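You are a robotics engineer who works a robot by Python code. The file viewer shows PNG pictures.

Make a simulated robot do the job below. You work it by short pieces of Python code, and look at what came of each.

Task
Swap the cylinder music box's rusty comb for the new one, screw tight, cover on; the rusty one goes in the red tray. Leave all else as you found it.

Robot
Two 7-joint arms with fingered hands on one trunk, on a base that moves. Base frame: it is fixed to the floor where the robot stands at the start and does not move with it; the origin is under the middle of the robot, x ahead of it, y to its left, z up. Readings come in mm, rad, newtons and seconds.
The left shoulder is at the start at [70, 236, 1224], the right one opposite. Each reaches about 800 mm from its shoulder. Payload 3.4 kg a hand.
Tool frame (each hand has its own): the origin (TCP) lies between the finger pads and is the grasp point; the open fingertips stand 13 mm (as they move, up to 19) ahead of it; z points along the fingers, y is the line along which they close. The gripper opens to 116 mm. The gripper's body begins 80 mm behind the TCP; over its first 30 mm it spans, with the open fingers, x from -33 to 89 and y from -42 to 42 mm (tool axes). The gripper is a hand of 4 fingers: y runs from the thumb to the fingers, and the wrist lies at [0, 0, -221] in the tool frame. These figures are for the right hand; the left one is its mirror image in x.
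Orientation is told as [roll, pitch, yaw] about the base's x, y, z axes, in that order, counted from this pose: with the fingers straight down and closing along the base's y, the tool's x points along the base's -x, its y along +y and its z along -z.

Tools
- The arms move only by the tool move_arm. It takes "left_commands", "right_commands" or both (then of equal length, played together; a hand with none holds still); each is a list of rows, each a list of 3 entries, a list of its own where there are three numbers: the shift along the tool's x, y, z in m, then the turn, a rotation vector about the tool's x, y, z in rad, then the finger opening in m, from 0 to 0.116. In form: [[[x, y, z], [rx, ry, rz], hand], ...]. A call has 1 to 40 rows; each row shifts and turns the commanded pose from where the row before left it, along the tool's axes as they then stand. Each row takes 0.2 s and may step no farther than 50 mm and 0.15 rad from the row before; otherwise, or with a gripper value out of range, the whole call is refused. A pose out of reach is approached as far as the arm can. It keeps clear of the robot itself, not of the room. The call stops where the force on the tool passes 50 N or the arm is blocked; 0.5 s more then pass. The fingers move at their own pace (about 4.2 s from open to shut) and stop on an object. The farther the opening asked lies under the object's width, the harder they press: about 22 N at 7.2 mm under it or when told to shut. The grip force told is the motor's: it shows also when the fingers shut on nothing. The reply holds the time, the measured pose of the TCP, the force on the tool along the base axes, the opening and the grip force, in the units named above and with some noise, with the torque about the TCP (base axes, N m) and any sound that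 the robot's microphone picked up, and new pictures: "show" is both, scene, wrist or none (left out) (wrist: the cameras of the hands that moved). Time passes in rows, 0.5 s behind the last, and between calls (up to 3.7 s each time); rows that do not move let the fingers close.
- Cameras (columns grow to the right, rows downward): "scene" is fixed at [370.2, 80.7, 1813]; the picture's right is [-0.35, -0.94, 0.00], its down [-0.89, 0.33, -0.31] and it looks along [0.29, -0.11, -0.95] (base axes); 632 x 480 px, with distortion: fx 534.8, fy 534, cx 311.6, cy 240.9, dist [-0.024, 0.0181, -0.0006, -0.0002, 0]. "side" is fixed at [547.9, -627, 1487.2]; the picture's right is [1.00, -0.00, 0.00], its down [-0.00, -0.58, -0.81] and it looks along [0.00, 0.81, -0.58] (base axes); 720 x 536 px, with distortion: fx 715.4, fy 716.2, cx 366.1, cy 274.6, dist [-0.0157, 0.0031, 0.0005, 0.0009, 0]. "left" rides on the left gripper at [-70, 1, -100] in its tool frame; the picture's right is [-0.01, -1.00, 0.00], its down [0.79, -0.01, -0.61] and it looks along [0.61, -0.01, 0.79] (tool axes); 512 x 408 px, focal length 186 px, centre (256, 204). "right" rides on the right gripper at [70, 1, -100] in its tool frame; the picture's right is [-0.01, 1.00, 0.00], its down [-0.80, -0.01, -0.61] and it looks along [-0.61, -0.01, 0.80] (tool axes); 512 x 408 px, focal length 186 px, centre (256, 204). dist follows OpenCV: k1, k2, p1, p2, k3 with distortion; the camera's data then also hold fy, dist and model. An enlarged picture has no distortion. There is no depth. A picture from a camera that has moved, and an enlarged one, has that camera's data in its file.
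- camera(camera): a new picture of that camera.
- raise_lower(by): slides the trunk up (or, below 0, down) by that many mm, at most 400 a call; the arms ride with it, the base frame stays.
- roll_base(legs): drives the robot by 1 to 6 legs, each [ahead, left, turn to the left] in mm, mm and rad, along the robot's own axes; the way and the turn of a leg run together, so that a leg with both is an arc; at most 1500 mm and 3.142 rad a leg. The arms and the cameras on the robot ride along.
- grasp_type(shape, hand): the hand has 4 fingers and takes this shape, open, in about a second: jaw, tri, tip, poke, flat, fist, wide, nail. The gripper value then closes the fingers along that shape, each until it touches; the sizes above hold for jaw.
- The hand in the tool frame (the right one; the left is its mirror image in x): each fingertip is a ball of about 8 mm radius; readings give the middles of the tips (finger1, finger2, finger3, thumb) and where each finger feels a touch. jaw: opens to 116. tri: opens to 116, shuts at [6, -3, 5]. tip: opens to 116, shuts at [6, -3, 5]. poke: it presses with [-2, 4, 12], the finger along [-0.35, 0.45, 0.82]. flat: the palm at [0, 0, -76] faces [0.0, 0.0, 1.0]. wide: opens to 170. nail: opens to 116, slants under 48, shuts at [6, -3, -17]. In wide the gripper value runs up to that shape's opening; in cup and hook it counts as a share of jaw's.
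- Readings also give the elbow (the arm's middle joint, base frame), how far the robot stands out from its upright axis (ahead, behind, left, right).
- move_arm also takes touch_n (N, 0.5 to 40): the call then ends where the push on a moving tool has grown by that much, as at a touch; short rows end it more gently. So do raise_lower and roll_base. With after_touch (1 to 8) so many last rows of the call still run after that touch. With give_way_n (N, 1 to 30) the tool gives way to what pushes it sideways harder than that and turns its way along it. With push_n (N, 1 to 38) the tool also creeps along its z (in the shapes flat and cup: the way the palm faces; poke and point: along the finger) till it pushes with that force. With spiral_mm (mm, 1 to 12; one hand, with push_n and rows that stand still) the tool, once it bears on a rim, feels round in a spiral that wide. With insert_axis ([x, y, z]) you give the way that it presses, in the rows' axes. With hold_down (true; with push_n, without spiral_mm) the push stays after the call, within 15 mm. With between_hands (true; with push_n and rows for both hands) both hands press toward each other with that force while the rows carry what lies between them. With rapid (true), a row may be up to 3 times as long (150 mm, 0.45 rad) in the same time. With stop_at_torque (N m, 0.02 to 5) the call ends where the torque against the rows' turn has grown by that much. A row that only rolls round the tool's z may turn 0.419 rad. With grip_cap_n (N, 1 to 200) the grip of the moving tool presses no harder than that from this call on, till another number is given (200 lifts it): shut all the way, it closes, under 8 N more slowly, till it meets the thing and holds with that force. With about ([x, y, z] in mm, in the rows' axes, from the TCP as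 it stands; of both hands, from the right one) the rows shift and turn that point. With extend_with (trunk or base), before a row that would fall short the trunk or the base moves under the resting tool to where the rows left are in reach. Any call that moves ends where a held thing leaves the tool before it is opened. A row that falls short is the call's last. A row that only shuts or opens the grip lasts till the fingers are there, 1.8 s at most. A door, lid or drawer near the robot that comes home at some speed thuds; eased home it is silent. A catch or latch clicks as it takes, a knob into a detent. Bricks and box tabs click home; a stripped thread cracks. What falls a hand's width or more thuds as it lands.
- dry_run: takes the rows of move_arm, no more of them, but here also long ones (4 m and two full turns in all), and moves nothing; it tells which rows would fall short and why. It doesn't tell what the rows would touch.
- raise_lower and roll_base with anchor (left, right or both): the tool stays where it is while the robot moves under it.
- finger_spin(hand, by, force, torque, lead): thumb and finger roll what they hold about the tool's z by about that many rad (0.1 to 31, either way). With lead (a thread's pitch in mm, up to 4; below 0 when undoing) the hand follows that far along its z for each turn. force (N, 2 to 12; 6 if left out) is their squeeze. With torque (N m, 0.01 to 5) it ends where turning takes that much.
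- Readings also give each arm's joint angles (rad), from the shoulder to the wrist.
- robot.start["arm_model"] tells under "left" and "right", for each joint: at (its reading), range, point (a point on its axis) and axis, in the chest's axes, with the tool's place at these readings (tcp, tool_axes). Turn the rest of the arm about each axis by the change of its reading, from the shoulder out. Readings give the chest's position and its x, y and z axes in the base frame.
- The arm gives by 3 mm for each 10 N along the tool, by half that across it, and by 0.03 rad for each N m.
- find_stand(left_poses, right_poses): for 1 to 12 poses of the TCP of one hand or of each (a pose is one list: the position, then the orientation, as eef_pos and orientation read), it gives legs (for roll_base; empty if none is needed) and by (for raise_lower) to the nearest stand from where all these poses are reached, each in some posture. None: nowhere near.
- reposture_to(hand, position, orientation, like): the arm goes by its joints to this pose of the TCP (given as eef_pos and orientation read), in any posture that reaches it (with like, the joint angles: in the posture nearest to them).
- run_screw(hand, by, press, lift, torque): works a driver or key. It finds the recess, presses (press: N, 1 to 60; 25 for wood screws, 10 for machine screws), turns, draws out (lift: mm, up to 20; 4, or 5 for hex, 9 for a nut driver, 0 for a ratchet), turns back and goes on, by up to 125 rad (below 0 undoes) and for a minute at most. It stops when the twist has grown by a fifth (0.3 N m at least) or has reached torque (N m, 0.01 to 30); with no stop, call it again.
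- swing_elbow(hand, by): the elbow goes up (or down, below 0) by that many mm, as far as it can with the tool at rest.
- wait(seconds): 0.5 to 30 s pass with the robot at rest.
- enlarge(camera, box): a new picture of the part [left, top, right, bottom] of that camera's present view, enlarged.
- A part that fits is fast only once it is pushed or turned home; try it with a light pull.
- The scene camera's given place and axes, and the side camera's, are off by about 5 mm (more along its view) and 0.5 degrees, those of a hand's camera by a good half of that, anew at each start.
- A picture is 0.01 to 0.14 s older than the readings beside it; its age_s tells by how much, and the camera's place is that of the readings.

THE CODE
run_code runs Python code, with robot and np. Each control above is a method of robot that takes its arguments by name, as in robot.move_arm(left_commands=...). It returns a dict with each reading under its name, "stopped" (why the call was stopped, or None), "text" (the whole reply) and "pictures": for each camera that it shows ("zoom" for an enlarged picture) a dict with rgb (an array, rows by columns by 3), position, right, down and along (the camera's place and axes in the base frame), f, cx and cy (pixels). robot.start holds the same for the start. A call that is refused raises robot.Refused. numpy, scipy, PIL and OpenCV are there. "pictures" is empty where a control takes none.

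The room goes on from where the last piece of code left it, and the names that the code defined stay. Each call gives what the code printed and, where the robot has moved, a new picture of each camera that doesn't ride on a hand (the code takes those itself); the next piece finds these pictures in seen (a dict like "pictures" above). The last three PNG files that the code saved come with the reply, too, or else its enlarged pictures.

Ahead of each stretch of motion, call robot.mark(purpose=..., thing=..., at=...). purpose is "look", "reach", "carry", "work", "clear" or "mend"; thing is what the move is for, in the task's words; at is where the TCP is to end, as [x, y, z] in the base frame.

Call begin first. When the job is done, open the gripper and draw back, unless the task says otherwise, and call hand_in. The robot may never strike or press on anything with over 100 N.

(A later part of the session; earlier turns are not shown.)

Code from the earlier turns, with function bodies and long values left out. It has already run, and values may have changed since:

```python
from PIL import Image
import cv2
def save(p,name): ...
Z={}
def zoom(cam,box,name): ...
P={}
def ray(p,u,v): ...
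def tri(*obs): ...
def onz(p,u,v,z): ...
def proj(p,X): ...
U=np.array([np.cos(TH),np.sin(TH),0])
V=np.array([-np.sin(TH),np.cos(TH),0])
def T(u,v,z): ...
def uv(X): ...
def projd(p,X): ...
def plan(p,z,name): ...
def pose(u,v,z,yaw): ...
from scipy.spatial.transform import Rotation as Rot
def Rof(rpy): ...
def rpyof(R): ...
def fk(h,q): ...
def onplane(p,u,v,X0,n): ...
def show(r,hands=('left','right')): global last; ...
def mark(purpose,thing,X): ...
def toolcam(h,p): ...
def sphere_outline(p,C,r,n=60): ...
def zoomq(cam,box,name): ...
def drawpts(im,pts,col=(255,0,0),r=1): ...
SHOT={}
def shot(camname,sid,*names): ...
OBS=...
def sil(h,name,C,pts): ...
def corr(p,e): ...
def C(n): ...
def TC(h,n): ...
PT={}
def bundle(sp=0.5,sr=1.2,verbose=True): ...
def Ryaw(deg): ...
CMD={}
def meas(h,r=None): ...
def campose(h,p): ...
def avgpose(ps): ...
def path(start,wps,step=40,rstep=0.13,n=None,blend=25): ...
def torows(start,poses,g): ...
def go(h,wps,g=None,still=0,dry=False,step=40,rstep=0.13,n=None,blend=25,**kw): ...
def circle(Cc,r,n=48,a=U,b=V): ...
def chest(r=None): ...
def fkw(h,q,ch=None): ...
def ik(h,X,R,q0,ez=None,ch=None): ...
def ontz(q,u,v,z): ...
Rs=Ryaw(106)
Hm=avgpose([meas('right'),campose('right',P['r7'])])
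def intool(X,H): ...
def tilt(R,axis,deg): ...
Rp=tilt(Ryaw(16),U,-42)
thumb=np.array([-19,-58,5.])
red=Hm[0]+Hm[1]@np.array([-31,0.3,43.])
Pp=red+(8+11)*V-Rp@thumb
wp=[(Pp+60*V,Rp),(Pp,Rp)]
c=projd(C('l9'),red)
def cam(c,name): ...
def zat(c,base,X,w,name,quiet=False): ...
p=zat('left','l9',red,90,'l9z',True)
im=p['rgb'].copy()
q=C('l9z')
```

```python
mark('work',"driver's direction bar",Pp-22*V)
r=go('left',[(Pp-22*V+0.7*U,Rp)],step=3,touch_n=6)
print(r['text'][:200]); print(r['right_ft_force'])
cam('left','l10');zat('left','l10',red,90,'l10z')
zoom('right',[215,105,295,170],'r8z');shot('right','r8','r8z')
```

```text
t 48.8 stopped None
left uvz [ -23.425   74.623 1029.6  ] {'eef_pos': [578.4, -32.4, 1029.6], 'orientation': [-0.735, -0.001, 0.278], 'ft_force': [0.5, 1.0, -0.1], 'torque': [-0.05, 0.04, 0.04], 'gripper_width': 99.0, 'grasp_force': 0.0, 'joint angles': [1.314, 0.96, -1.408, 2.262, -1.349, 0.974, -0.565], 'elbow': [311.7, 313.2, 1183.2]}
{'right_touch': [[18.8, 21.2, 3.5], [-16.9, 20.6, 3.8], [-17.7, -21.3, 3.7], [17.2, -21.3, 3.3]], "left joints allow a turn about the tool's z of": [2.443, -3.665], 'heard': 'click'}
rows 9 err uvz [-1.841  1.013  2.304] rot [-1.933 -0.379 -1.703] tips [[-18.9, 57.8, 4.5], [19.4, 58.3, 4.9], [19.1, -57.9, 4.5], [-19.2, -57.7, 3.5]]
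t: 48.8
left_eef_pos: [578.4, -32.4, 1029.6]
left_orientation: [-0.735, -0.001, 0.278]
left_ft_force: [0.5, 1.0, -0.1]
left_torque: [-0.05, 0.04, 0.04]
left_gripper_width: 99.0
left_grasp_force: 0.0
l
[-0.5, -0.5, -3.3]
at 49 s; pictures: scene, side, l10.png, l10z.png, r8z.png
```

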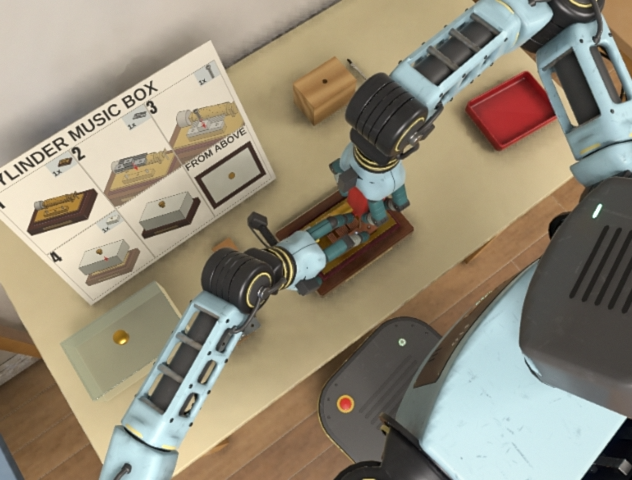

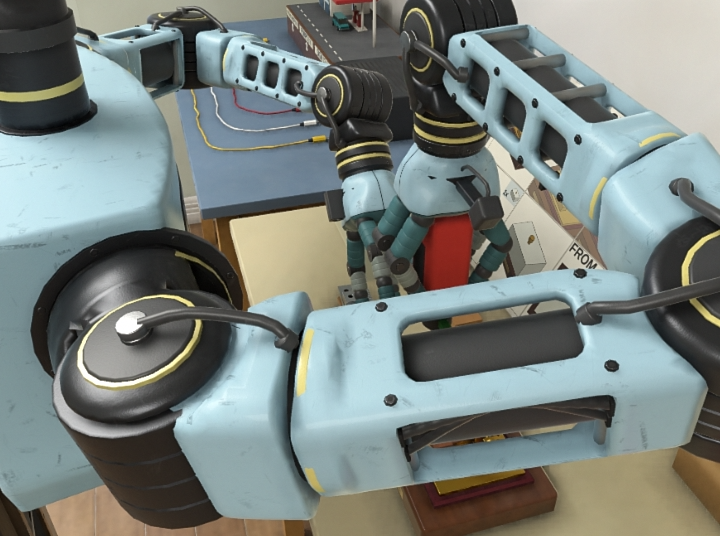

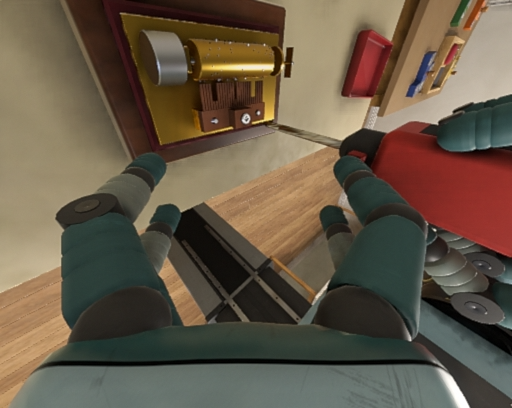

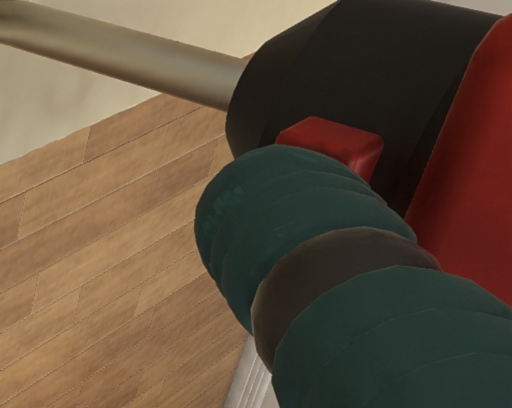

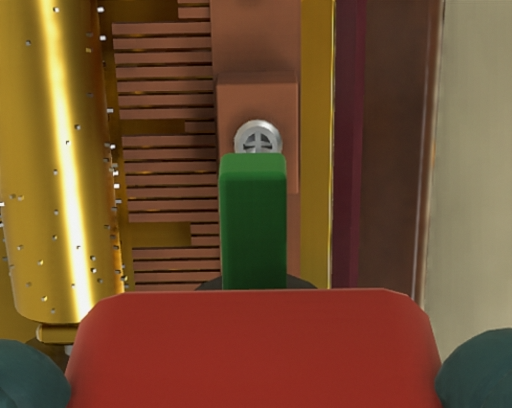

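```python
mark('clear',"driver's direction bar",Pp+18*V)
r=go('left',[(Pp+18*V+[0,0,-8],Rp)],step=25)
cam('left','l11');zat('left','l11',PT['screw']+[0,0,6],80,'l11s')
OBS['screw']+=[('l9s',239,203),('s2comb',326.5,249.5),('r2comb',300,180),('r7z',259.5,142),('s7b',301.5,399)]
OBS['pinL']+=[('l9s',58,217),('s2comb',204.5,353),('r2comb',377,197)]
OBS['pinR']+=[('l9s',302,168),('s2comb',436.5,189),('r2comb',152,152),('s7b',461,312)]
bundle(0.6,1.5)
for n in ('screw','pinL','pinR'):print(n,uv(PT[n]))
X,e=tri((C('l9s'),342,230),(C('r7z'),259,157),(C('s7b'),330,339));print('tip',uv(X),intool(X,Hm),e)
print(uv(onplane(C('l9s'),342,230,X,U)))
```

```text
t 50.0 stopped None
left uvz [ -25.198  114.998 1020.9  ] {'eef_pos': [565.5, 5.9, 1020.9], 'orientation': [-0.735, -0.002, 0.278], 'ft_force': [0.0, 0.1, -0.5], 'torque': [0.02, 0.0, 0.02], 'gripper_width': 99.0, 'grasp_force': 0.0, 'joint angles': [1.269, 1.098, -1.384, 2.269, -1.271, 0.998, -0.723], 'elbow': [270.1, 320.8, 1184.2]}
{'right_touch': [[18.8, 21.1, 4.0], [-17.5, 20.9, 4.5], [-18.1, -21.1, 4.3], [18.8, -21.0, 4.7]], "left joints allow a turn about the tool's z of": [2.269, -3.84]}
rows 3 err uvz [-2.914  1.388  1.604] rot [-1.658 -1.34  -1.704] tips [[-18.9, 57.8, 4.5], [19.4, 58.3, 4.9], [19.1, -57.9, 4.5], [-19.2, -57.7, 3.5]]
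cost 38.19373851350746 n 374 174
{'scene': array([  1.962,   4.425, -16.543,  -3.233,   2.444,  -7.709]), 'side': array([ 0.496,  2.691, -3.986,  3.709,  0.547,  0.935]), 'left': array([ 2.871, -1.727,  4.328, -2.021,  7.67 , -3.154]), 'right': array([ 0.383, -1.21 , -4.286, -2.511,  0.512,  2.702])}
{'l0': array([ 0.2  ,  0.052, -0.113,  0.15 ,  0.245,  0.134]), 'l1': array([ 0.096,  0.48 ,  0.221, -1.14 ,  0.477, -0.057]), 'r0': array([0.129, 0.069, 0.02 , 0.414, 0.205, 0.056]), 'r1': array([-0.148, -0.109, -0.482,  0.112, -0.469, -0.688]), 'l3': array([ 0.359, -0.521,  0.044,  0.572,  0.416,  0.142]), 'r3': array([-0.192, -0.448, -0.104,  0.797, -0.011,  0.052]), 'l9': array([-0.545, -0.606, -0.401,  0.876, -0.635, -0.064]), 'r2': array([ 0.065,  0.313,  0.062, -0.502,  0.138,  0.526]), 'r7': array([ 0.097,  0.617,  0.227, -1.104,  0.158,  0.063])}
[]
screw [ -3.971  -0.644 937.031]
pinL [ -4.174  29.541 923.854]
pinR [ -3.946 -30.66  923.882]
tip [ -4.287  -3.437 958.973] [  2.799   0.978 146.368] [0.5, 0.6, 0.4]
[ -4.287  -1.856 960.541]
at 50 s; pictures: scene, side, l11.png, l11s.png
```

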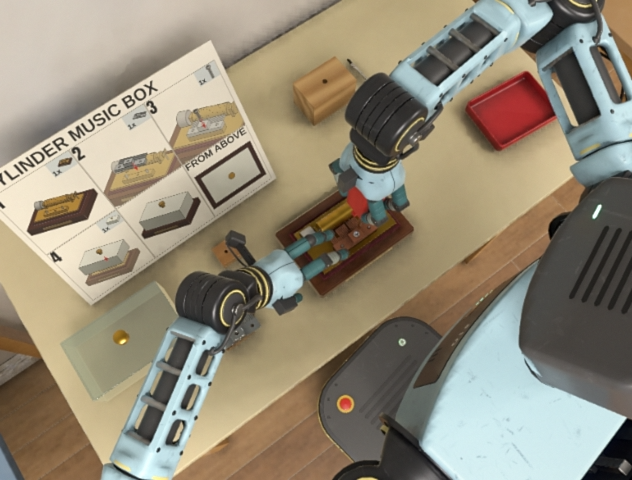

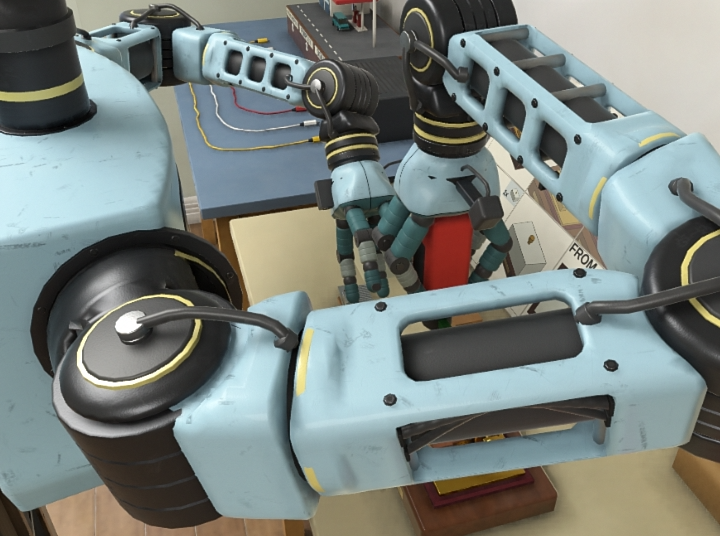

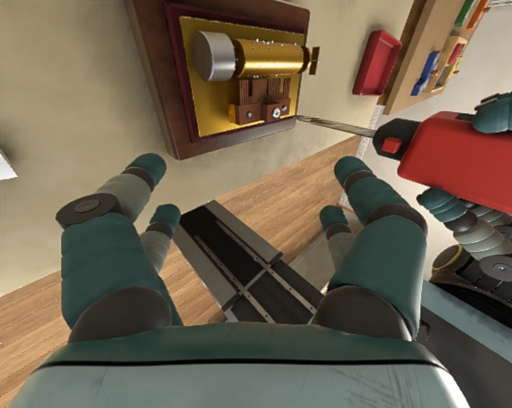

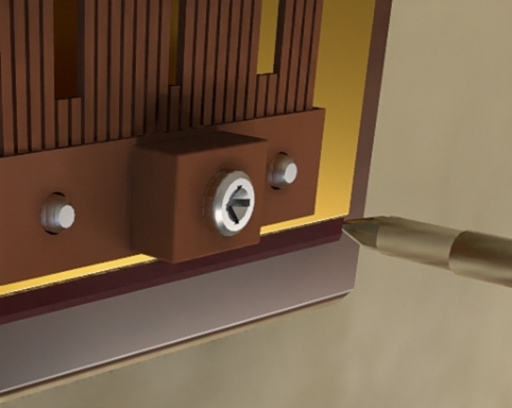

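```python
H1=CMD['right'][0]+2.6*V+0.3*U+[0,0,-17]
mark('reach','comb screw',H1)
r=go('right',[(H1,Rs)],step=8)
cam('left','l12');zat('left','l12',PT['screw']+[0,0,4],60,'l12s')
zat('scene','S0',PT['screw']+[0,0,4],36,'s12')
cam('right','r12');zat('right','r12',PT['screw']+[0,0,4],70,'r12s')
```

```text
t 51.2 stopped None
right uvz [  -3.278    1.987 1088.9  ] {'eef_pos': [617.9, -96.6, 1088.9], 'orientation': [0.003, -0.003, 1.849], 'ft_force': [-0.1, 1.2, -3.1], 'torque': [-0.01, 0.0, -0.01], 'gripper_width': 38.9, 'grasp_force': 21.8, 'joint angles': [1.731, 0.578, -1.431, 2.121, -1.335, 1.689, 1.742], 'elbow': [721.0, -382.8, 1265.1]}
{'right_touch': [[19.0, 20.9, 3.9], [-17.4, 20.8, 4.1], [-18.0, -21.2, 3.9], [18.5, -20.9, 3.4]], "right joints allow a turn about the tool's z of": [1.222, -4.712]}
rows 4 err uvz [ 0.292 -0.572  1.9  ] rot [ 2.059  3.71  -1.045] tips [[18.9, 26.1, 4.0], [-19.3, 26.1, 4.2], [-18.7, -26.5, 4.7], [17.6, -26.0, 4.1]]
at 51 s; pictures: scene, side, s12.png, r12.png, r12s.png
```

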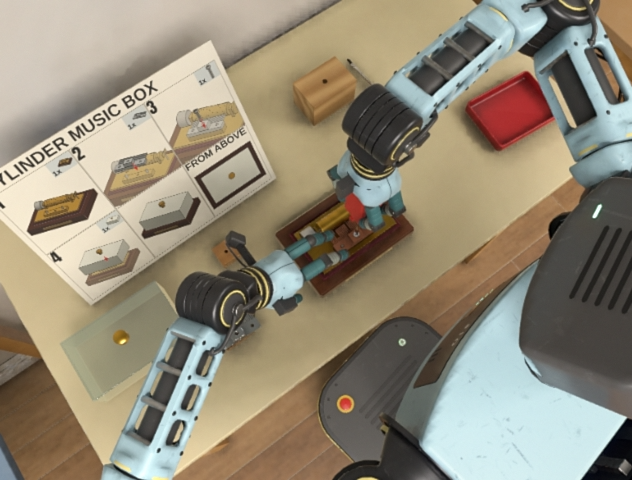

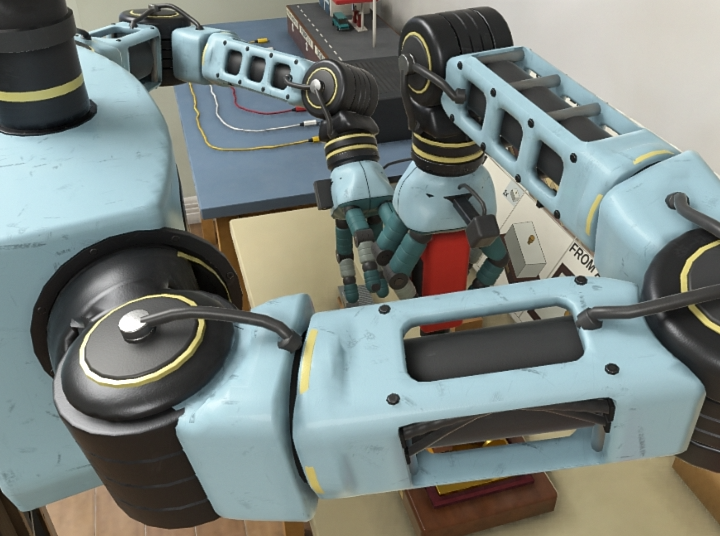

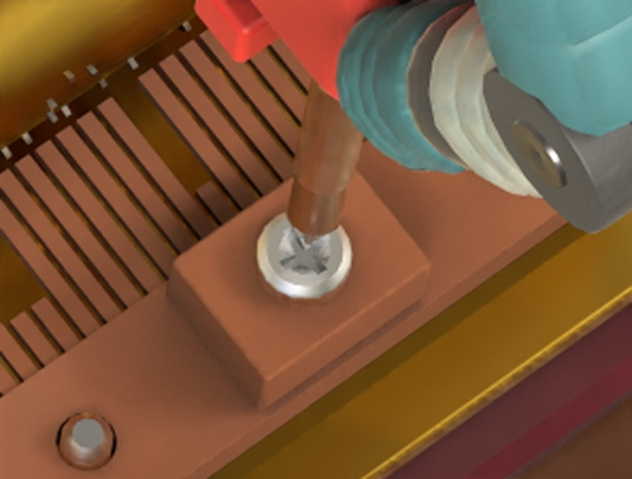

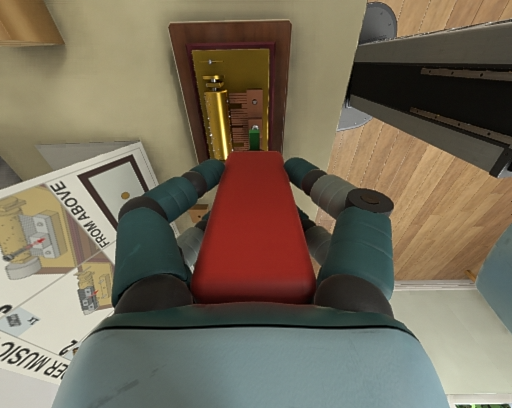

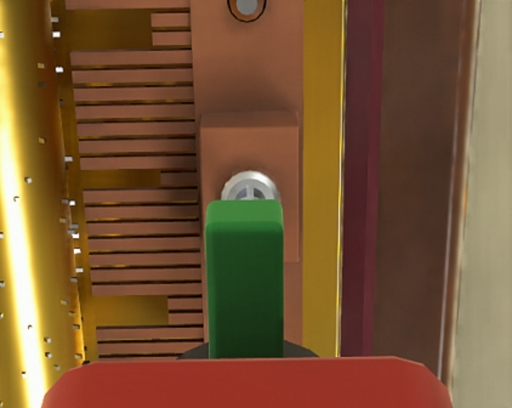

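```python
def over(name,pts,col=(0,255,255),r=1.5,im=None):
    im=Z[name]['rgb'].copy() if im is None else im;drawpts(im,projd(C(name),np.array(pts)),col,r);return im
axis=[PT['screw']+[0,0,k] for k in range(0,41,5)]+[PT['pinL'],PT['pinR']]
a=over('l12s',axis);b=over('s12',axis)
Image.fromarray(np.hstack([cv2.resize(a,None,fx=b.shape[0]/a.shape[0],fy=b.shape[0]/a.shape[0]),b])).save('o.png')
```

```text
at 51 s; pictures: o.png
```

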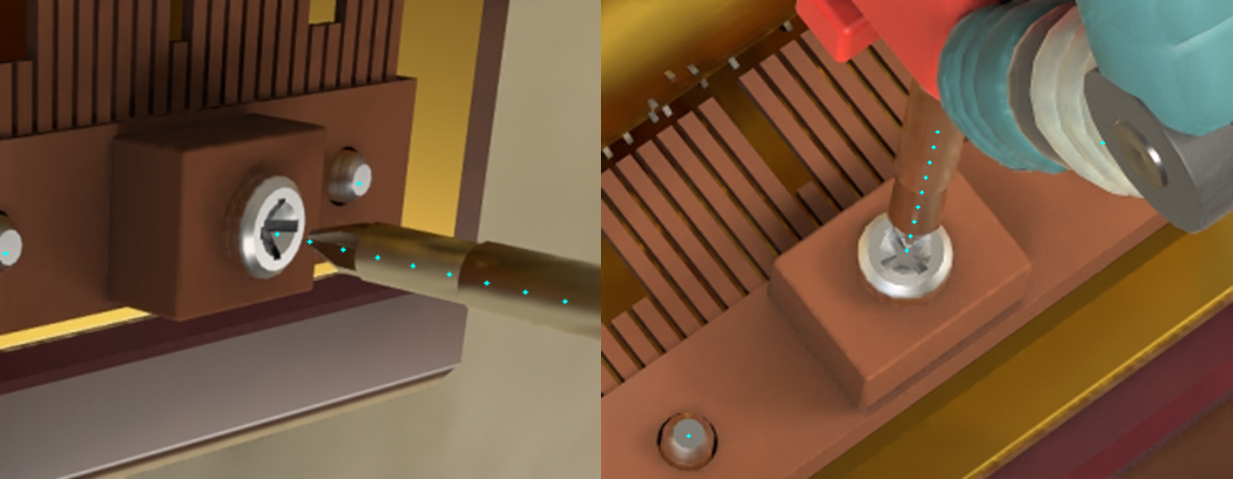

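```python
mark('work','comb screw',H1)
r=robot.run_screw(hand='right',by=-80,press=15,lift=4);show(r,['right'])
cam('left','l13');zat('left','l13',PT['screw']+[0,0,4],60,'l13s')
zat('scene','S0',PT['screw']+[0,0,4],36,'s13')
```

```text
t 132.8 stopped it comes no further out
right uvz [  -5.44    -0.095 1084.5  ] {'eef_pos': [616.4, -99.2, 1084.5], 'orientation': [-0.006, -0.019, 1.847], 'ft_force': [0.0, 0.0, -3.6], 'torque': [0.0, -0.03, 0.0], 'gripper_width': 38.9, 'grasp_force': 22.4, 'joint angles': [1.714, 0.599, -1.415, 2.149, -1.351, 1.686, 1.749], 'elbow': [720.1, -387.0, 1264.2]}
{'right_touch': [[19.0, 21.5, 3.4], [-17.1, 20.9, 3.7], [-17.0, -20.4, 3.8], [16.8, -21.3, 3.9]], 'turned': 0.0}
at 133 s; pictures: scene, side, l13.png, l13s.png, s13.png
```

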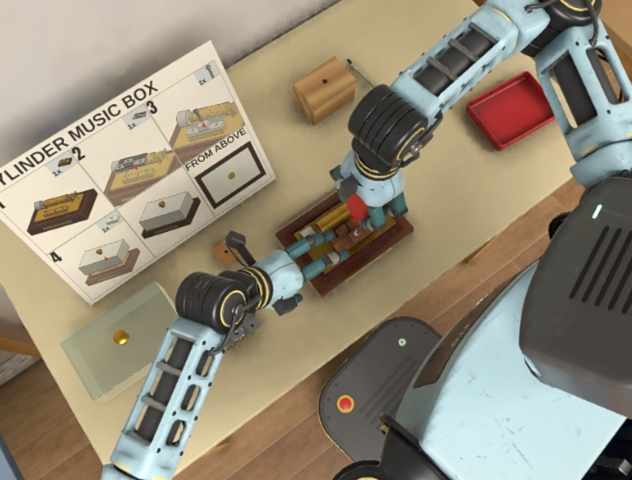

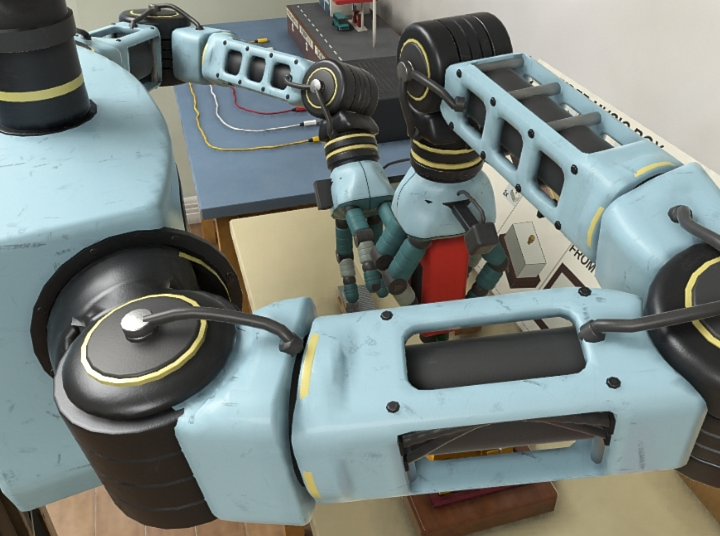

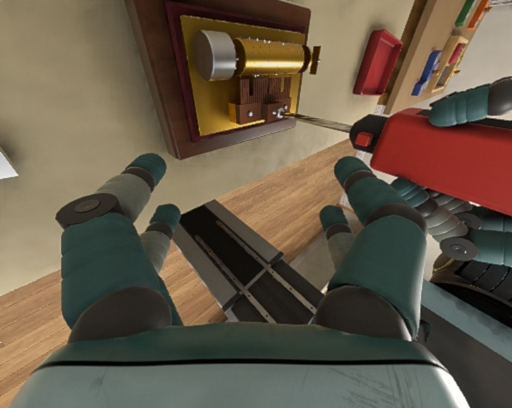

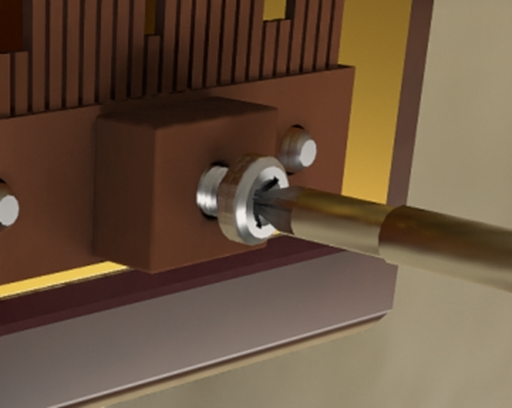

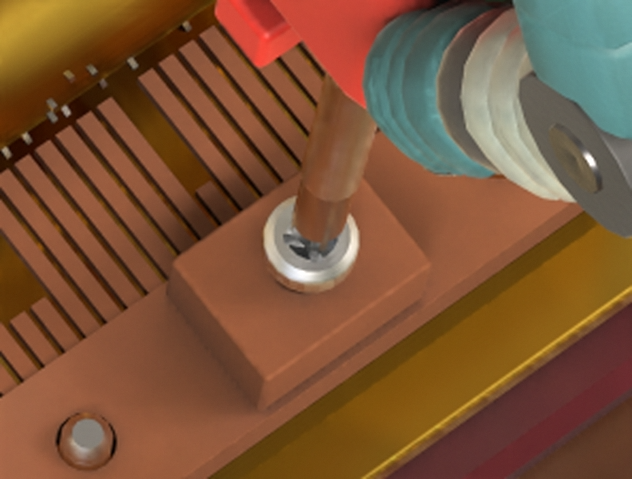

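```python
cam('right','r13');Hout=avgpose([meas('right'),campose('right',P['r13'])]);CMD['right']=Hout;print(uv(Hout[0]),rpyof(Hout[1]))
mark('carry','comb screw',Hout[0]+[0,0,45])
r=go('right',[(Hout[0]+[0,0,9],Hout[1])],step=2)
cam('left','l14');zat('left','l14',PT['screw']+[0,0,4],60,'l14s')
zat('scene','S0',PT['screw']+[0,0,4],36,'s14')
```

```text
[  -4.585   -0.151 1084.537] [-0.005 -0.018  1.847]
t 134.5 stopped None
right uvz [  -4.187    1.    1094.8  ] {'eef_pos': [617.3, -97.8, 1094.8], 'orientation': [-0.004, -0.017, 1.847], 'ft_force': [0.3, 0.2, -3.4], 'torque': [0.03, -0.01, -0.03], 'gripper_width': 38.9, 'grasp_force': 21.6, 'joint angles': [1.73, 0.592, -1.401, 2.133, -1.33, 1.702, 1.745], 'elbow': [721.7, -386.2, 1264.4]}
{'right_touch': [[19.0, 20.5, 3.9], [-16.8, 20.5, 4.8], [-17.4, -20.8, 4.5], [18.0, -21.1, 3.9]], "right joints allow a turn about the tool's z of": [1.222, -4.712]}
rows 7 err uvz [0.398 1.151 1.263] rot [-1.787  1.012  0.111] tips [[18.9, 26.1, 4.0], [-19.3, 26.1, 4.2], [-18.7, -26.5, 4.7], [17.6, -26.0, 4.1]]
at 134 s; pictures: scene, side, l14.png, l14s.png, s14.png
```

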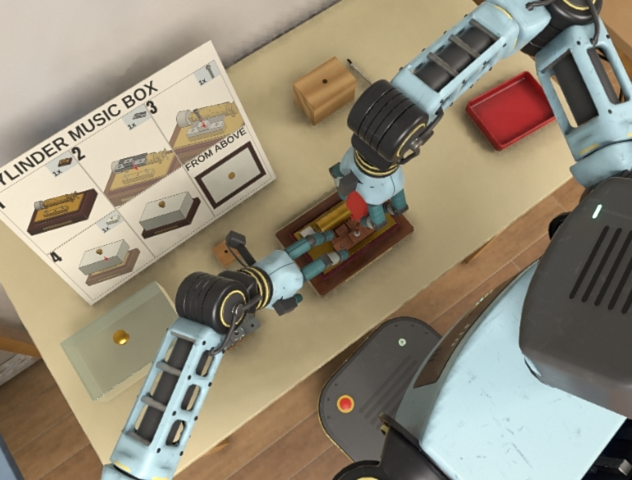

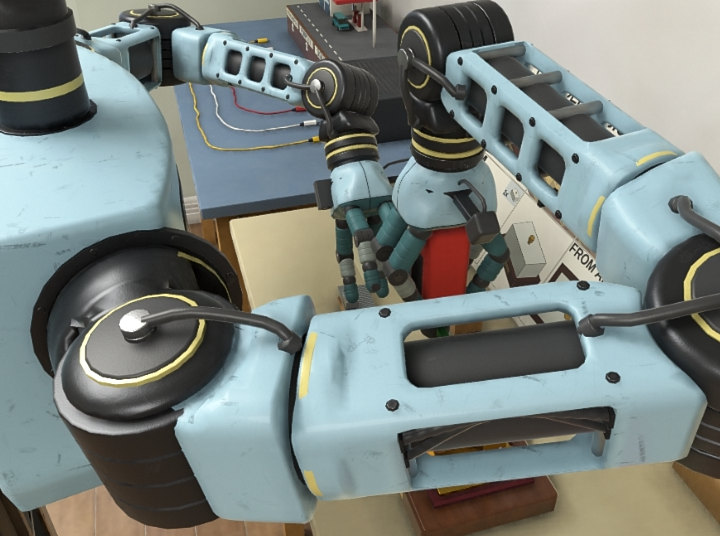

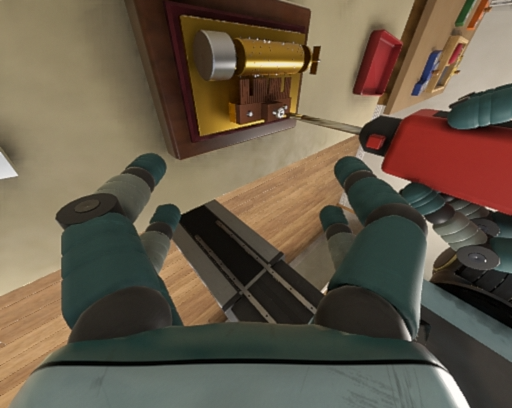

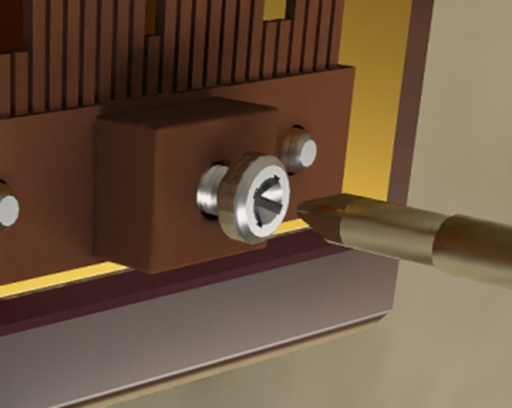

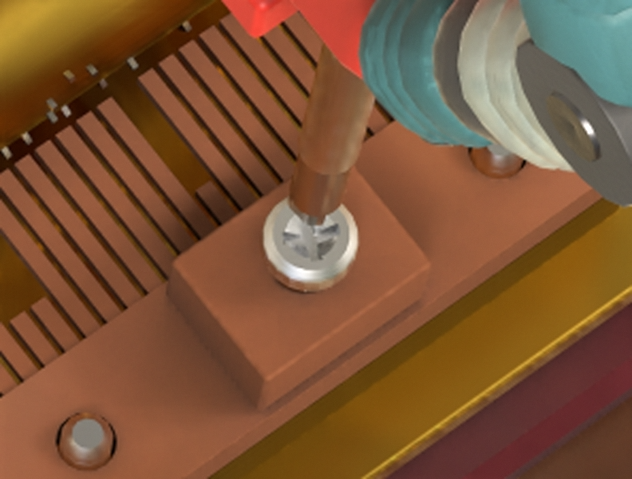

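```python
mark('work','comb screw',Hout[0]+[0,0,20])
r=robot.run_screw(hand='right',by=-6,press=6,lift=20);show(r,['right'])
cam('left','l15');zat('left','l15',PT['screw']+[0,0,10],70,'l15s')
zat('scene','S0',PT['screw']+[0,0,4],36,'s15')
```

```text
t 208.4 stopped nothing hangs on the bit
right uvz [  -7.617   -2.589 1125.5  ] {'eef_pos': [615.0, -102.2, 1125.5], 'orientation': [-0.034, -0.007, 2.999], 'ft_force': [0.0, 0.4, -3.1], 'torque': [0.01, 0.0, -0.02], 'gripper_width': 38.9, 'grasp_force': 22.9, 'joint angles': [1.747, 0.595, -1.312, 2.121, -1.271, 1.759, 0.6], 'elbow': [718.3, -387.1, 1272.5]}
{'left_mean force': [-0.29, 0.22, 0.05], 'right_mean force': [-0.06, -0.01, -3.19], 'right_touch': [[18.8, 20.8, 3.5], [-16.9, 20.6, 3.6], [-16.7, -20.8, 4.2], [17.9, -20.7, 4.5]], 'turned': 0.0}
at 208 s; pictures: scene, side, l15.png, l15s.png, s15.png
```

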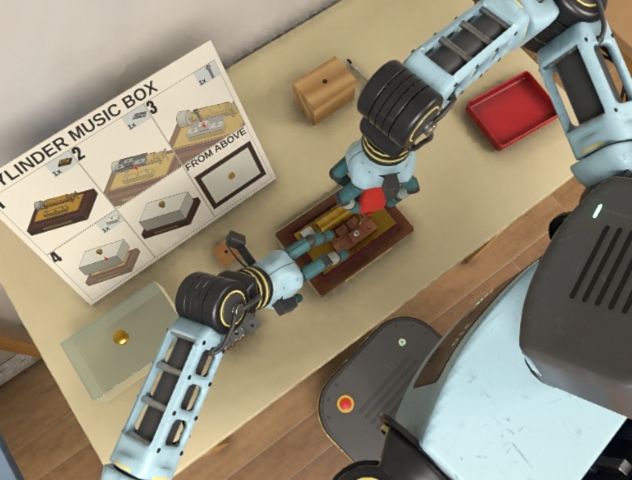

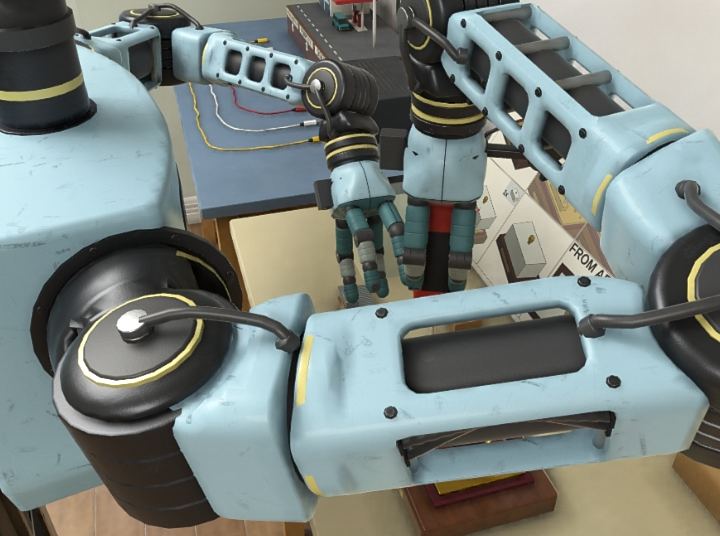

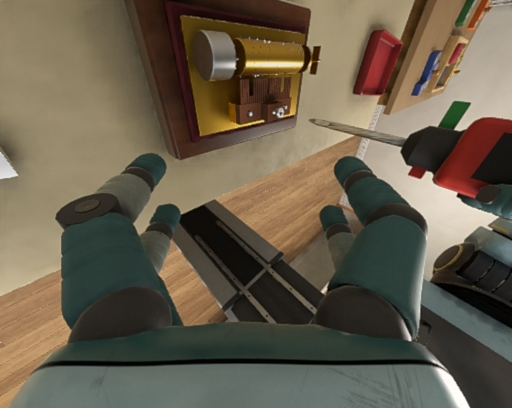

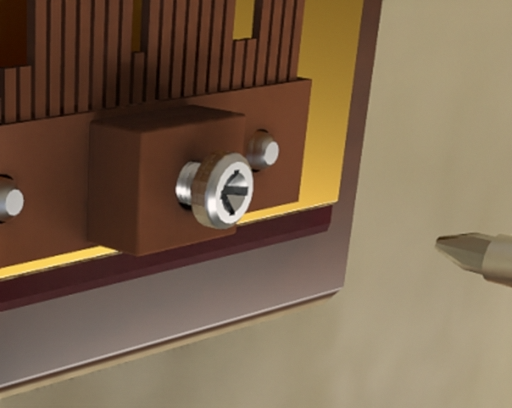

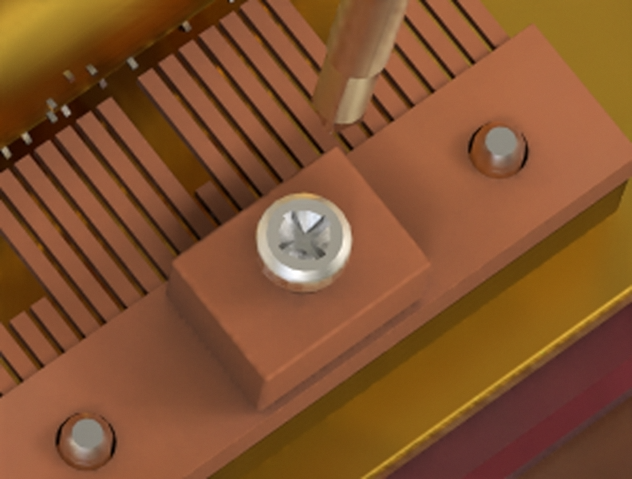

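```python
cam('right','r15');H15=avgpose([meas('right'),campose('right',P['r15'])]);CMD['right']=H15
zat('left','l15',PT['screw']+[0,0,1],30,'l15t');zat('right','r15',PT['screw']+[0,0,4],40,'r15s')
zat('side','D0',PT['screw']+[0,0,4],80,'d15')
print(r['text'])
```

```text
t: 208.4
left_eef_pos: [563.3, 6.0, 1020.8]
left_orientation: [-0.735, -0.001, 0.278]
left_ft_force: [-0.2, 0.4, -0.1]
left_mean force: [-0.29, 0.22, 0.05]
left_torque: [0.01, -0.01, -0.01]
left_gripper_width: 99.0
left_grasp_force: 0.0
left_shape: tri
left_fingertips: [[-18.9, 57.8, 4.5], [19.4, 58.3, 4.9], [19.1, -57.9, 4.5], [-19.2, -57.7, 3.5]]
left_joint angles: [1.267, 1.1, -1.384, 2.271, -1.272, 0.998, -0.724]
left_elbow: [270.6, 321.3, 1187.1]
right_eef_pos: [615.0, -102.2, 1125.5]
right_orientation: [-0.034, -0.007, 2.999]
right_ft_force: [0.0, 0.4, -3.1]
right_mean force: [-0.06, -0.01, -3.19]
right_torque: [0.01, 0.0, -0.02]
right_gripper_width: 38.9
right_grasp_force: 22.9
right_shape: jaw
right_fingertips: [[18.9, 26.1, 4.0], [-19.3, 26.1, 4.2], [-18.7, -26.5, 4.7], [17.6, -26.0, 4.1]]
right_touch: [[18.8, 20.8, 3.5], [-16.9, 20.6, 3.6], [-16.7, -20.8, 4.2], [17.9, -20.7, 4.5]]
right_joint angles: [1.747, 0.595, -1.312, 2.121, -1.271, 1.759, 0.6]
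right_elbow: [718.3, -387.1, 1272.5]
trunk travel left (down, up): [-730.0, 210.0]
robot x, y, heading: [282.6, -191.4, 0.45]
stands out: [449.0, 263.0, 531.0, 432.0]
chest position: [285.9, -190.5, 1223.9]
chest axes: [[0.8992, 0.4376, -0.0027], [-0.4376, 0.8992, -0.0004], [0.0022, 0.0016, 1.0]]
turned: 0.0
stopped: nothing hangs on the bit
at 208 s; pictures: l15t.png, r15s.png, d15.png
```

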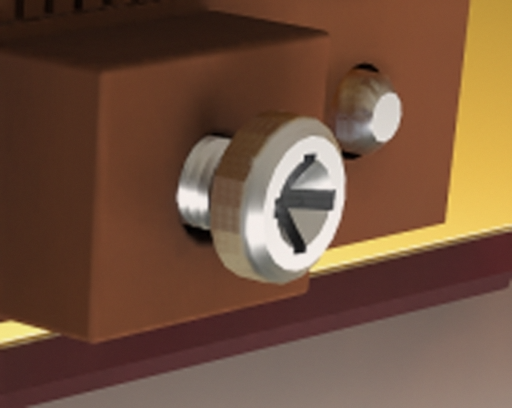

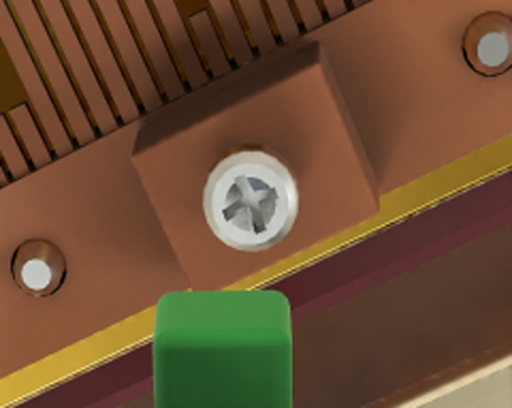

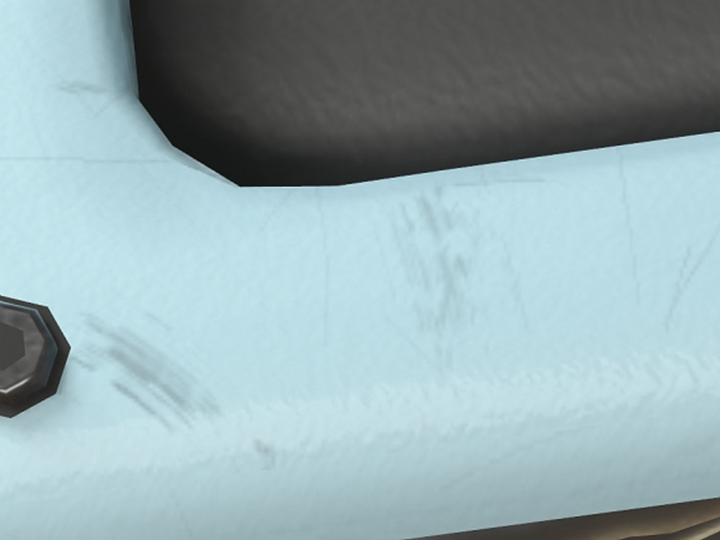

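```python
TIP=np.array([2.8,1.0,146.4]);tp=H15[0]+H15[1]@TIP;print(uv(tp))
zat('left','l15',tp+[0,0,5],26,'l15b');zat('left','l15',tp+[0,0,35],130,'l15c');zat('scene','S0',tp+[0,0,15],30,'s15b')
```

```text
[ -3.947   0.167 979.308]
at 208 s; pictures: l15b.png, l15c.png, s15b.png
```

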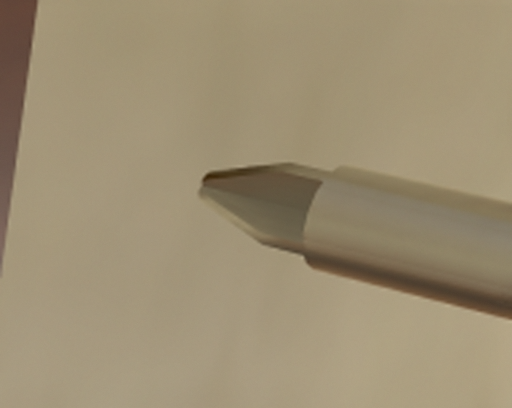

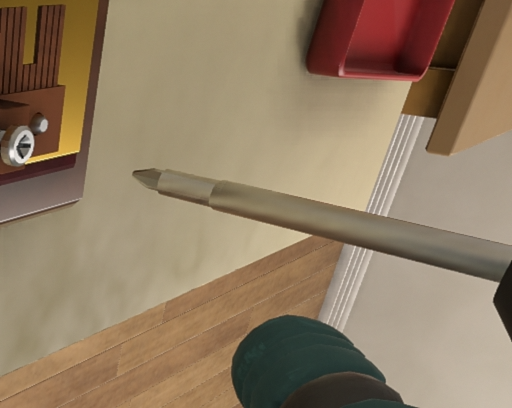

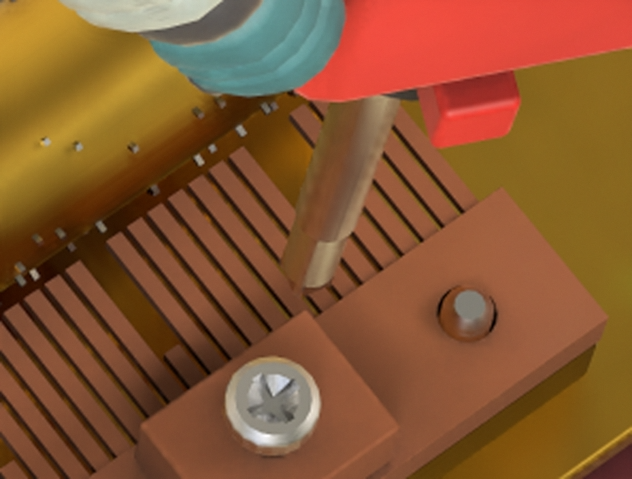

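```python
OBS['pinL']+=[('l15s',13,203),('r15s',36,274),('s15',88.5,435)]
OBS['pinR']+=[('l15t',386,116.5),('r15s',492.5,48.5),('s15',501,143)]
bundle(0.6,1.5,False)
X,e=tri((C('l15t'),305,203),(C('r15s'),249.5,203),(C('s15'),304.5,234));print('head',uv(X),e);Hd=X
e4=[uv(onz(C('r15s'),a,b,X[2]))-uv(X) for a,b in [(238,176),(277,191),(261,230),(222,212)]];print([np.degrees(np.arctan2(v[1],v[0]))%90 for v in e4])
Tp,e=tri((C('l15b'),200.5,186),(C('s15b'),298,295));print('tip',uv(Tp),e,intool(Tp,H15))
def plane(n,a,b):
    o,d1=ray(C(n),*a);_,d2=ray(C(n),*b);m=np.cross(d1,d2);m/=np.linalg.norm(m);return m,m@o
def line2(p1,p2,z):
    d=np.cross(p1[0],p2[0]);d/=d[2];X=np.linalg.solve(np.array([p1[0],p2[0],[0,0,1]]),[p1[1],p2[1],z]);return X,d
X,d=line2(plane('l15c',(133,174),(503,262)),plane('s15b',(306,272),(363,102)),Tp[2]);print(uv(X),d@U,d@V,H15[1].T@-d)
print('tool z',-H15[1][:,2]@U,-H15[1][:,2]@V, uv(C('l15b')['position']))
for n in ('screw','pinL','pinR'):print(n,uv(PT[n]))
```

```text
head [ -3.423  -0.217 942.155] [0.0, 0.1, 0.0]
[np.float64(89.44532015425906), np.float64(86.88594618181506), np.float64(89.4764680525061), np.float64(83.56219647726566)]
tip [ -3.891   0.828 980.076] [0.2, 0.2] [  2.574   0.349 145.656]
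[ -3.742   0.376 980.076] -0.010957570646467536 -0.026720549030416835 [0.006 0.006 1.   ]
tool z -0.008204570049939271 -0.03433035330649865 [  43.113  176.713 1092.831]
screw [ -3.815  -0.552 937.108]
pinL [ -4.021  29.591 923.951]
pinR [ -3.797 -30.552 923.95 ]
at 208 s; pictures: none, as the robot has not moved
```

```python
TIP=np.array([2.6,0.5,145.9]);BD=np.array([0.008,0.005,1]);BD/=np.linalg.norm(BD)
def Rdrv(yaw):
    ax=np.cross(BD,[0,0,1]);return Ryaw(yaw)@Rot.from_rotvec(ax).as_matrix()
R1=Rdrv(171.8-33);print(R1@BD)
tgt=Hd+[0,0,2.5]
mark('mend','comb screw',tgt-R1@TIP)
r=go('right',[(tgt+[0,0,10]-R1@TIP,R1),(tgt-R1@TIP,R1)],step=8,blend=3)
def look3(tag,X,w=40):
    cam('left','l'+tag);cam('right','r'+tag)
    zat('left','l'+tag,X,w,'l'+tag+'s',True);zat('scene','S0',X,w*0.75,'s'+tag,True);zat('right','r'+tag,X,w,'r'+tag+'s',True)
    ims=[Z['l'+tag+'s']['rgb'],Z['s'+tag]['rgb'],Z['r'+tag+'s']['rgb']]
    for n,i in zip('abc',ims):Image.fromarray(i).save(n+tag+'.png')
look3('16',Hd,36)
```

```text
[ 0. -0. -1.]
t 210.4 stopped None
right uvz [  -6.014    0.799 1090.6  ] {'eef_pos': [615.6, -98.5, 1090.6], 'orientation': [-0.007, -0.006, 2.426], 'ft_force': [0.0, 0.0, -3.9], 'torque': [0.01, 0.0, -0.01], 'gripper_width': 38.9, 'grasp_force': 22.1, 'joint angles': [1.731, 0.588, -1.419, 2.135, -1.333, 1.691, 1.171], 'elbow': [717.8, -386.4, 1265.2]}
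{'right_touch': [[18.9, 21.4, 4.5], [-17.2, 21.3, 4.1], [-16.4, -20.5, 3.4], [17.7, -21.2, 3.8]], "right joints allow a turn about the tool's z of": [1.92, -4.189]}
rows 8 err uvz [-1.624 -0.066  0.028] rot [ 0.193 -2.822  3.449] tips [[18.9, 26.1, 4.0], [-19.3, 26.1, 4.2], [-18.7, -26.5, 4.7], [17.6, -26.0, 4.1]]
at 210 s; pictures: scene, side, a16.png, b16.png, c16.png
```

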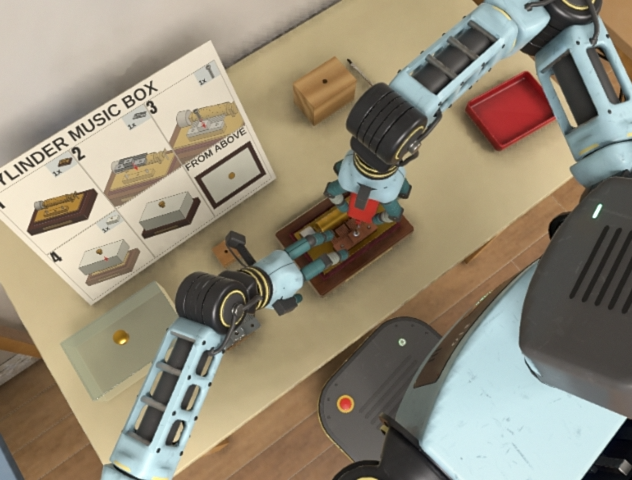

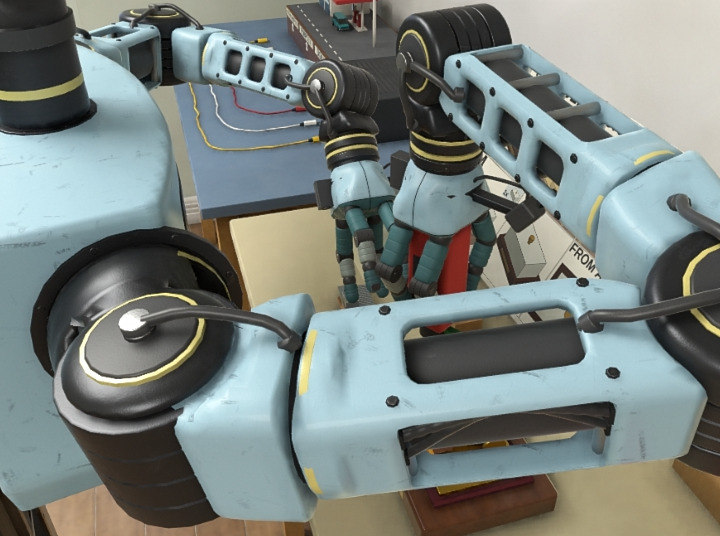

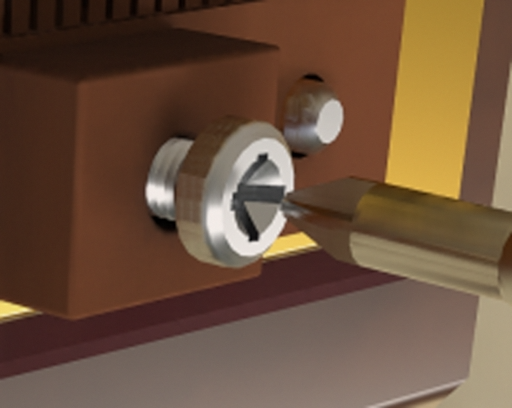

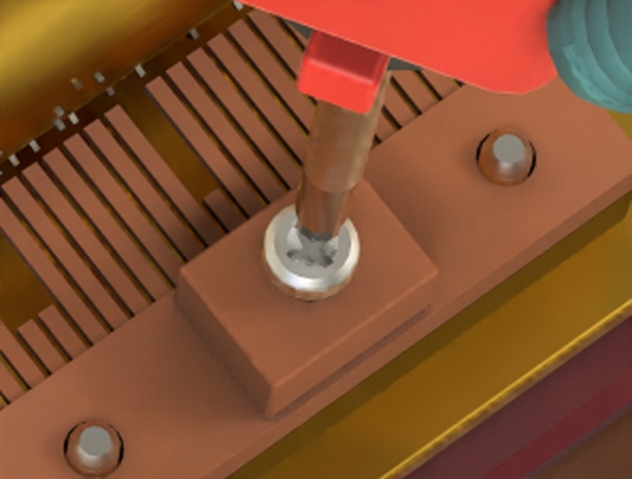

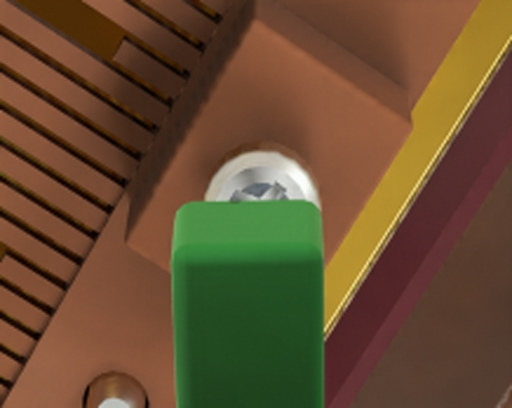

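```python
c0=CMD['right'][0].copy()
r=go('right',[(c0-[0,0,9.5],R1)],step=1,touch_n=4)
look3('17',Hd,36)
m=avgpose([meas('right'),campose('right',P['r17'])]);print(uv(m[0]))
if r['stopped']: CMD['right']=(np.array([c0[0],c0[1],m[0][2]]),R1)
```

```text
t 213.1 stopped stopped in row 11 (right hand): the force on the tool changed by as much as was asked; the commanded pose now lies on the row's line, as far along as the tool got
right uvz [  -4.338    0.836 1084.   ] {'eef_pos': [617.2, -98.0, 1084.0], 'orientation': [-0.005, -0.008, 2.426], 'ft_force': [-0.9, -0.6, -1.6], 'torque': [-0.02, 0.11, 0.02], 'gripper_width': 38.9, 'grasp_force': 21.9, 'joint angles': [1.719, 0.593, -1.428, 2.138, -1.347, 1.682, 1.164], 'elbow': [721.8, -384.8, 1259.4]}
{'right_touch': [[18.5, 20.9, 3.6], [-16.7, 21.1, 3.8], [-17.0, -20.4, 3.6], [18.2, -20.6, 4.1]], "right joints allow a turn about the tool's z of": [1.92, -4.189], 'stopped in row 11 (right hand)': "the force on the tool changed by as much as was asked; the commanded pose now lies on the row's line, as far along as the tool got"}
rows 12 err uvz [ 0.052 -0.029  2.928] rot [0.    0.    3.463] tips [[18.9, 26.1, 4.0], [-19.3, 26.1, 4.2], [-18.7, -26.5, 4.7], [17.6, -26.0, 4.1]]
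[  -3.925    0.063 1083.956]
at 213 s; pictures: scene, side, a17.png, b17.png, c17.png
```

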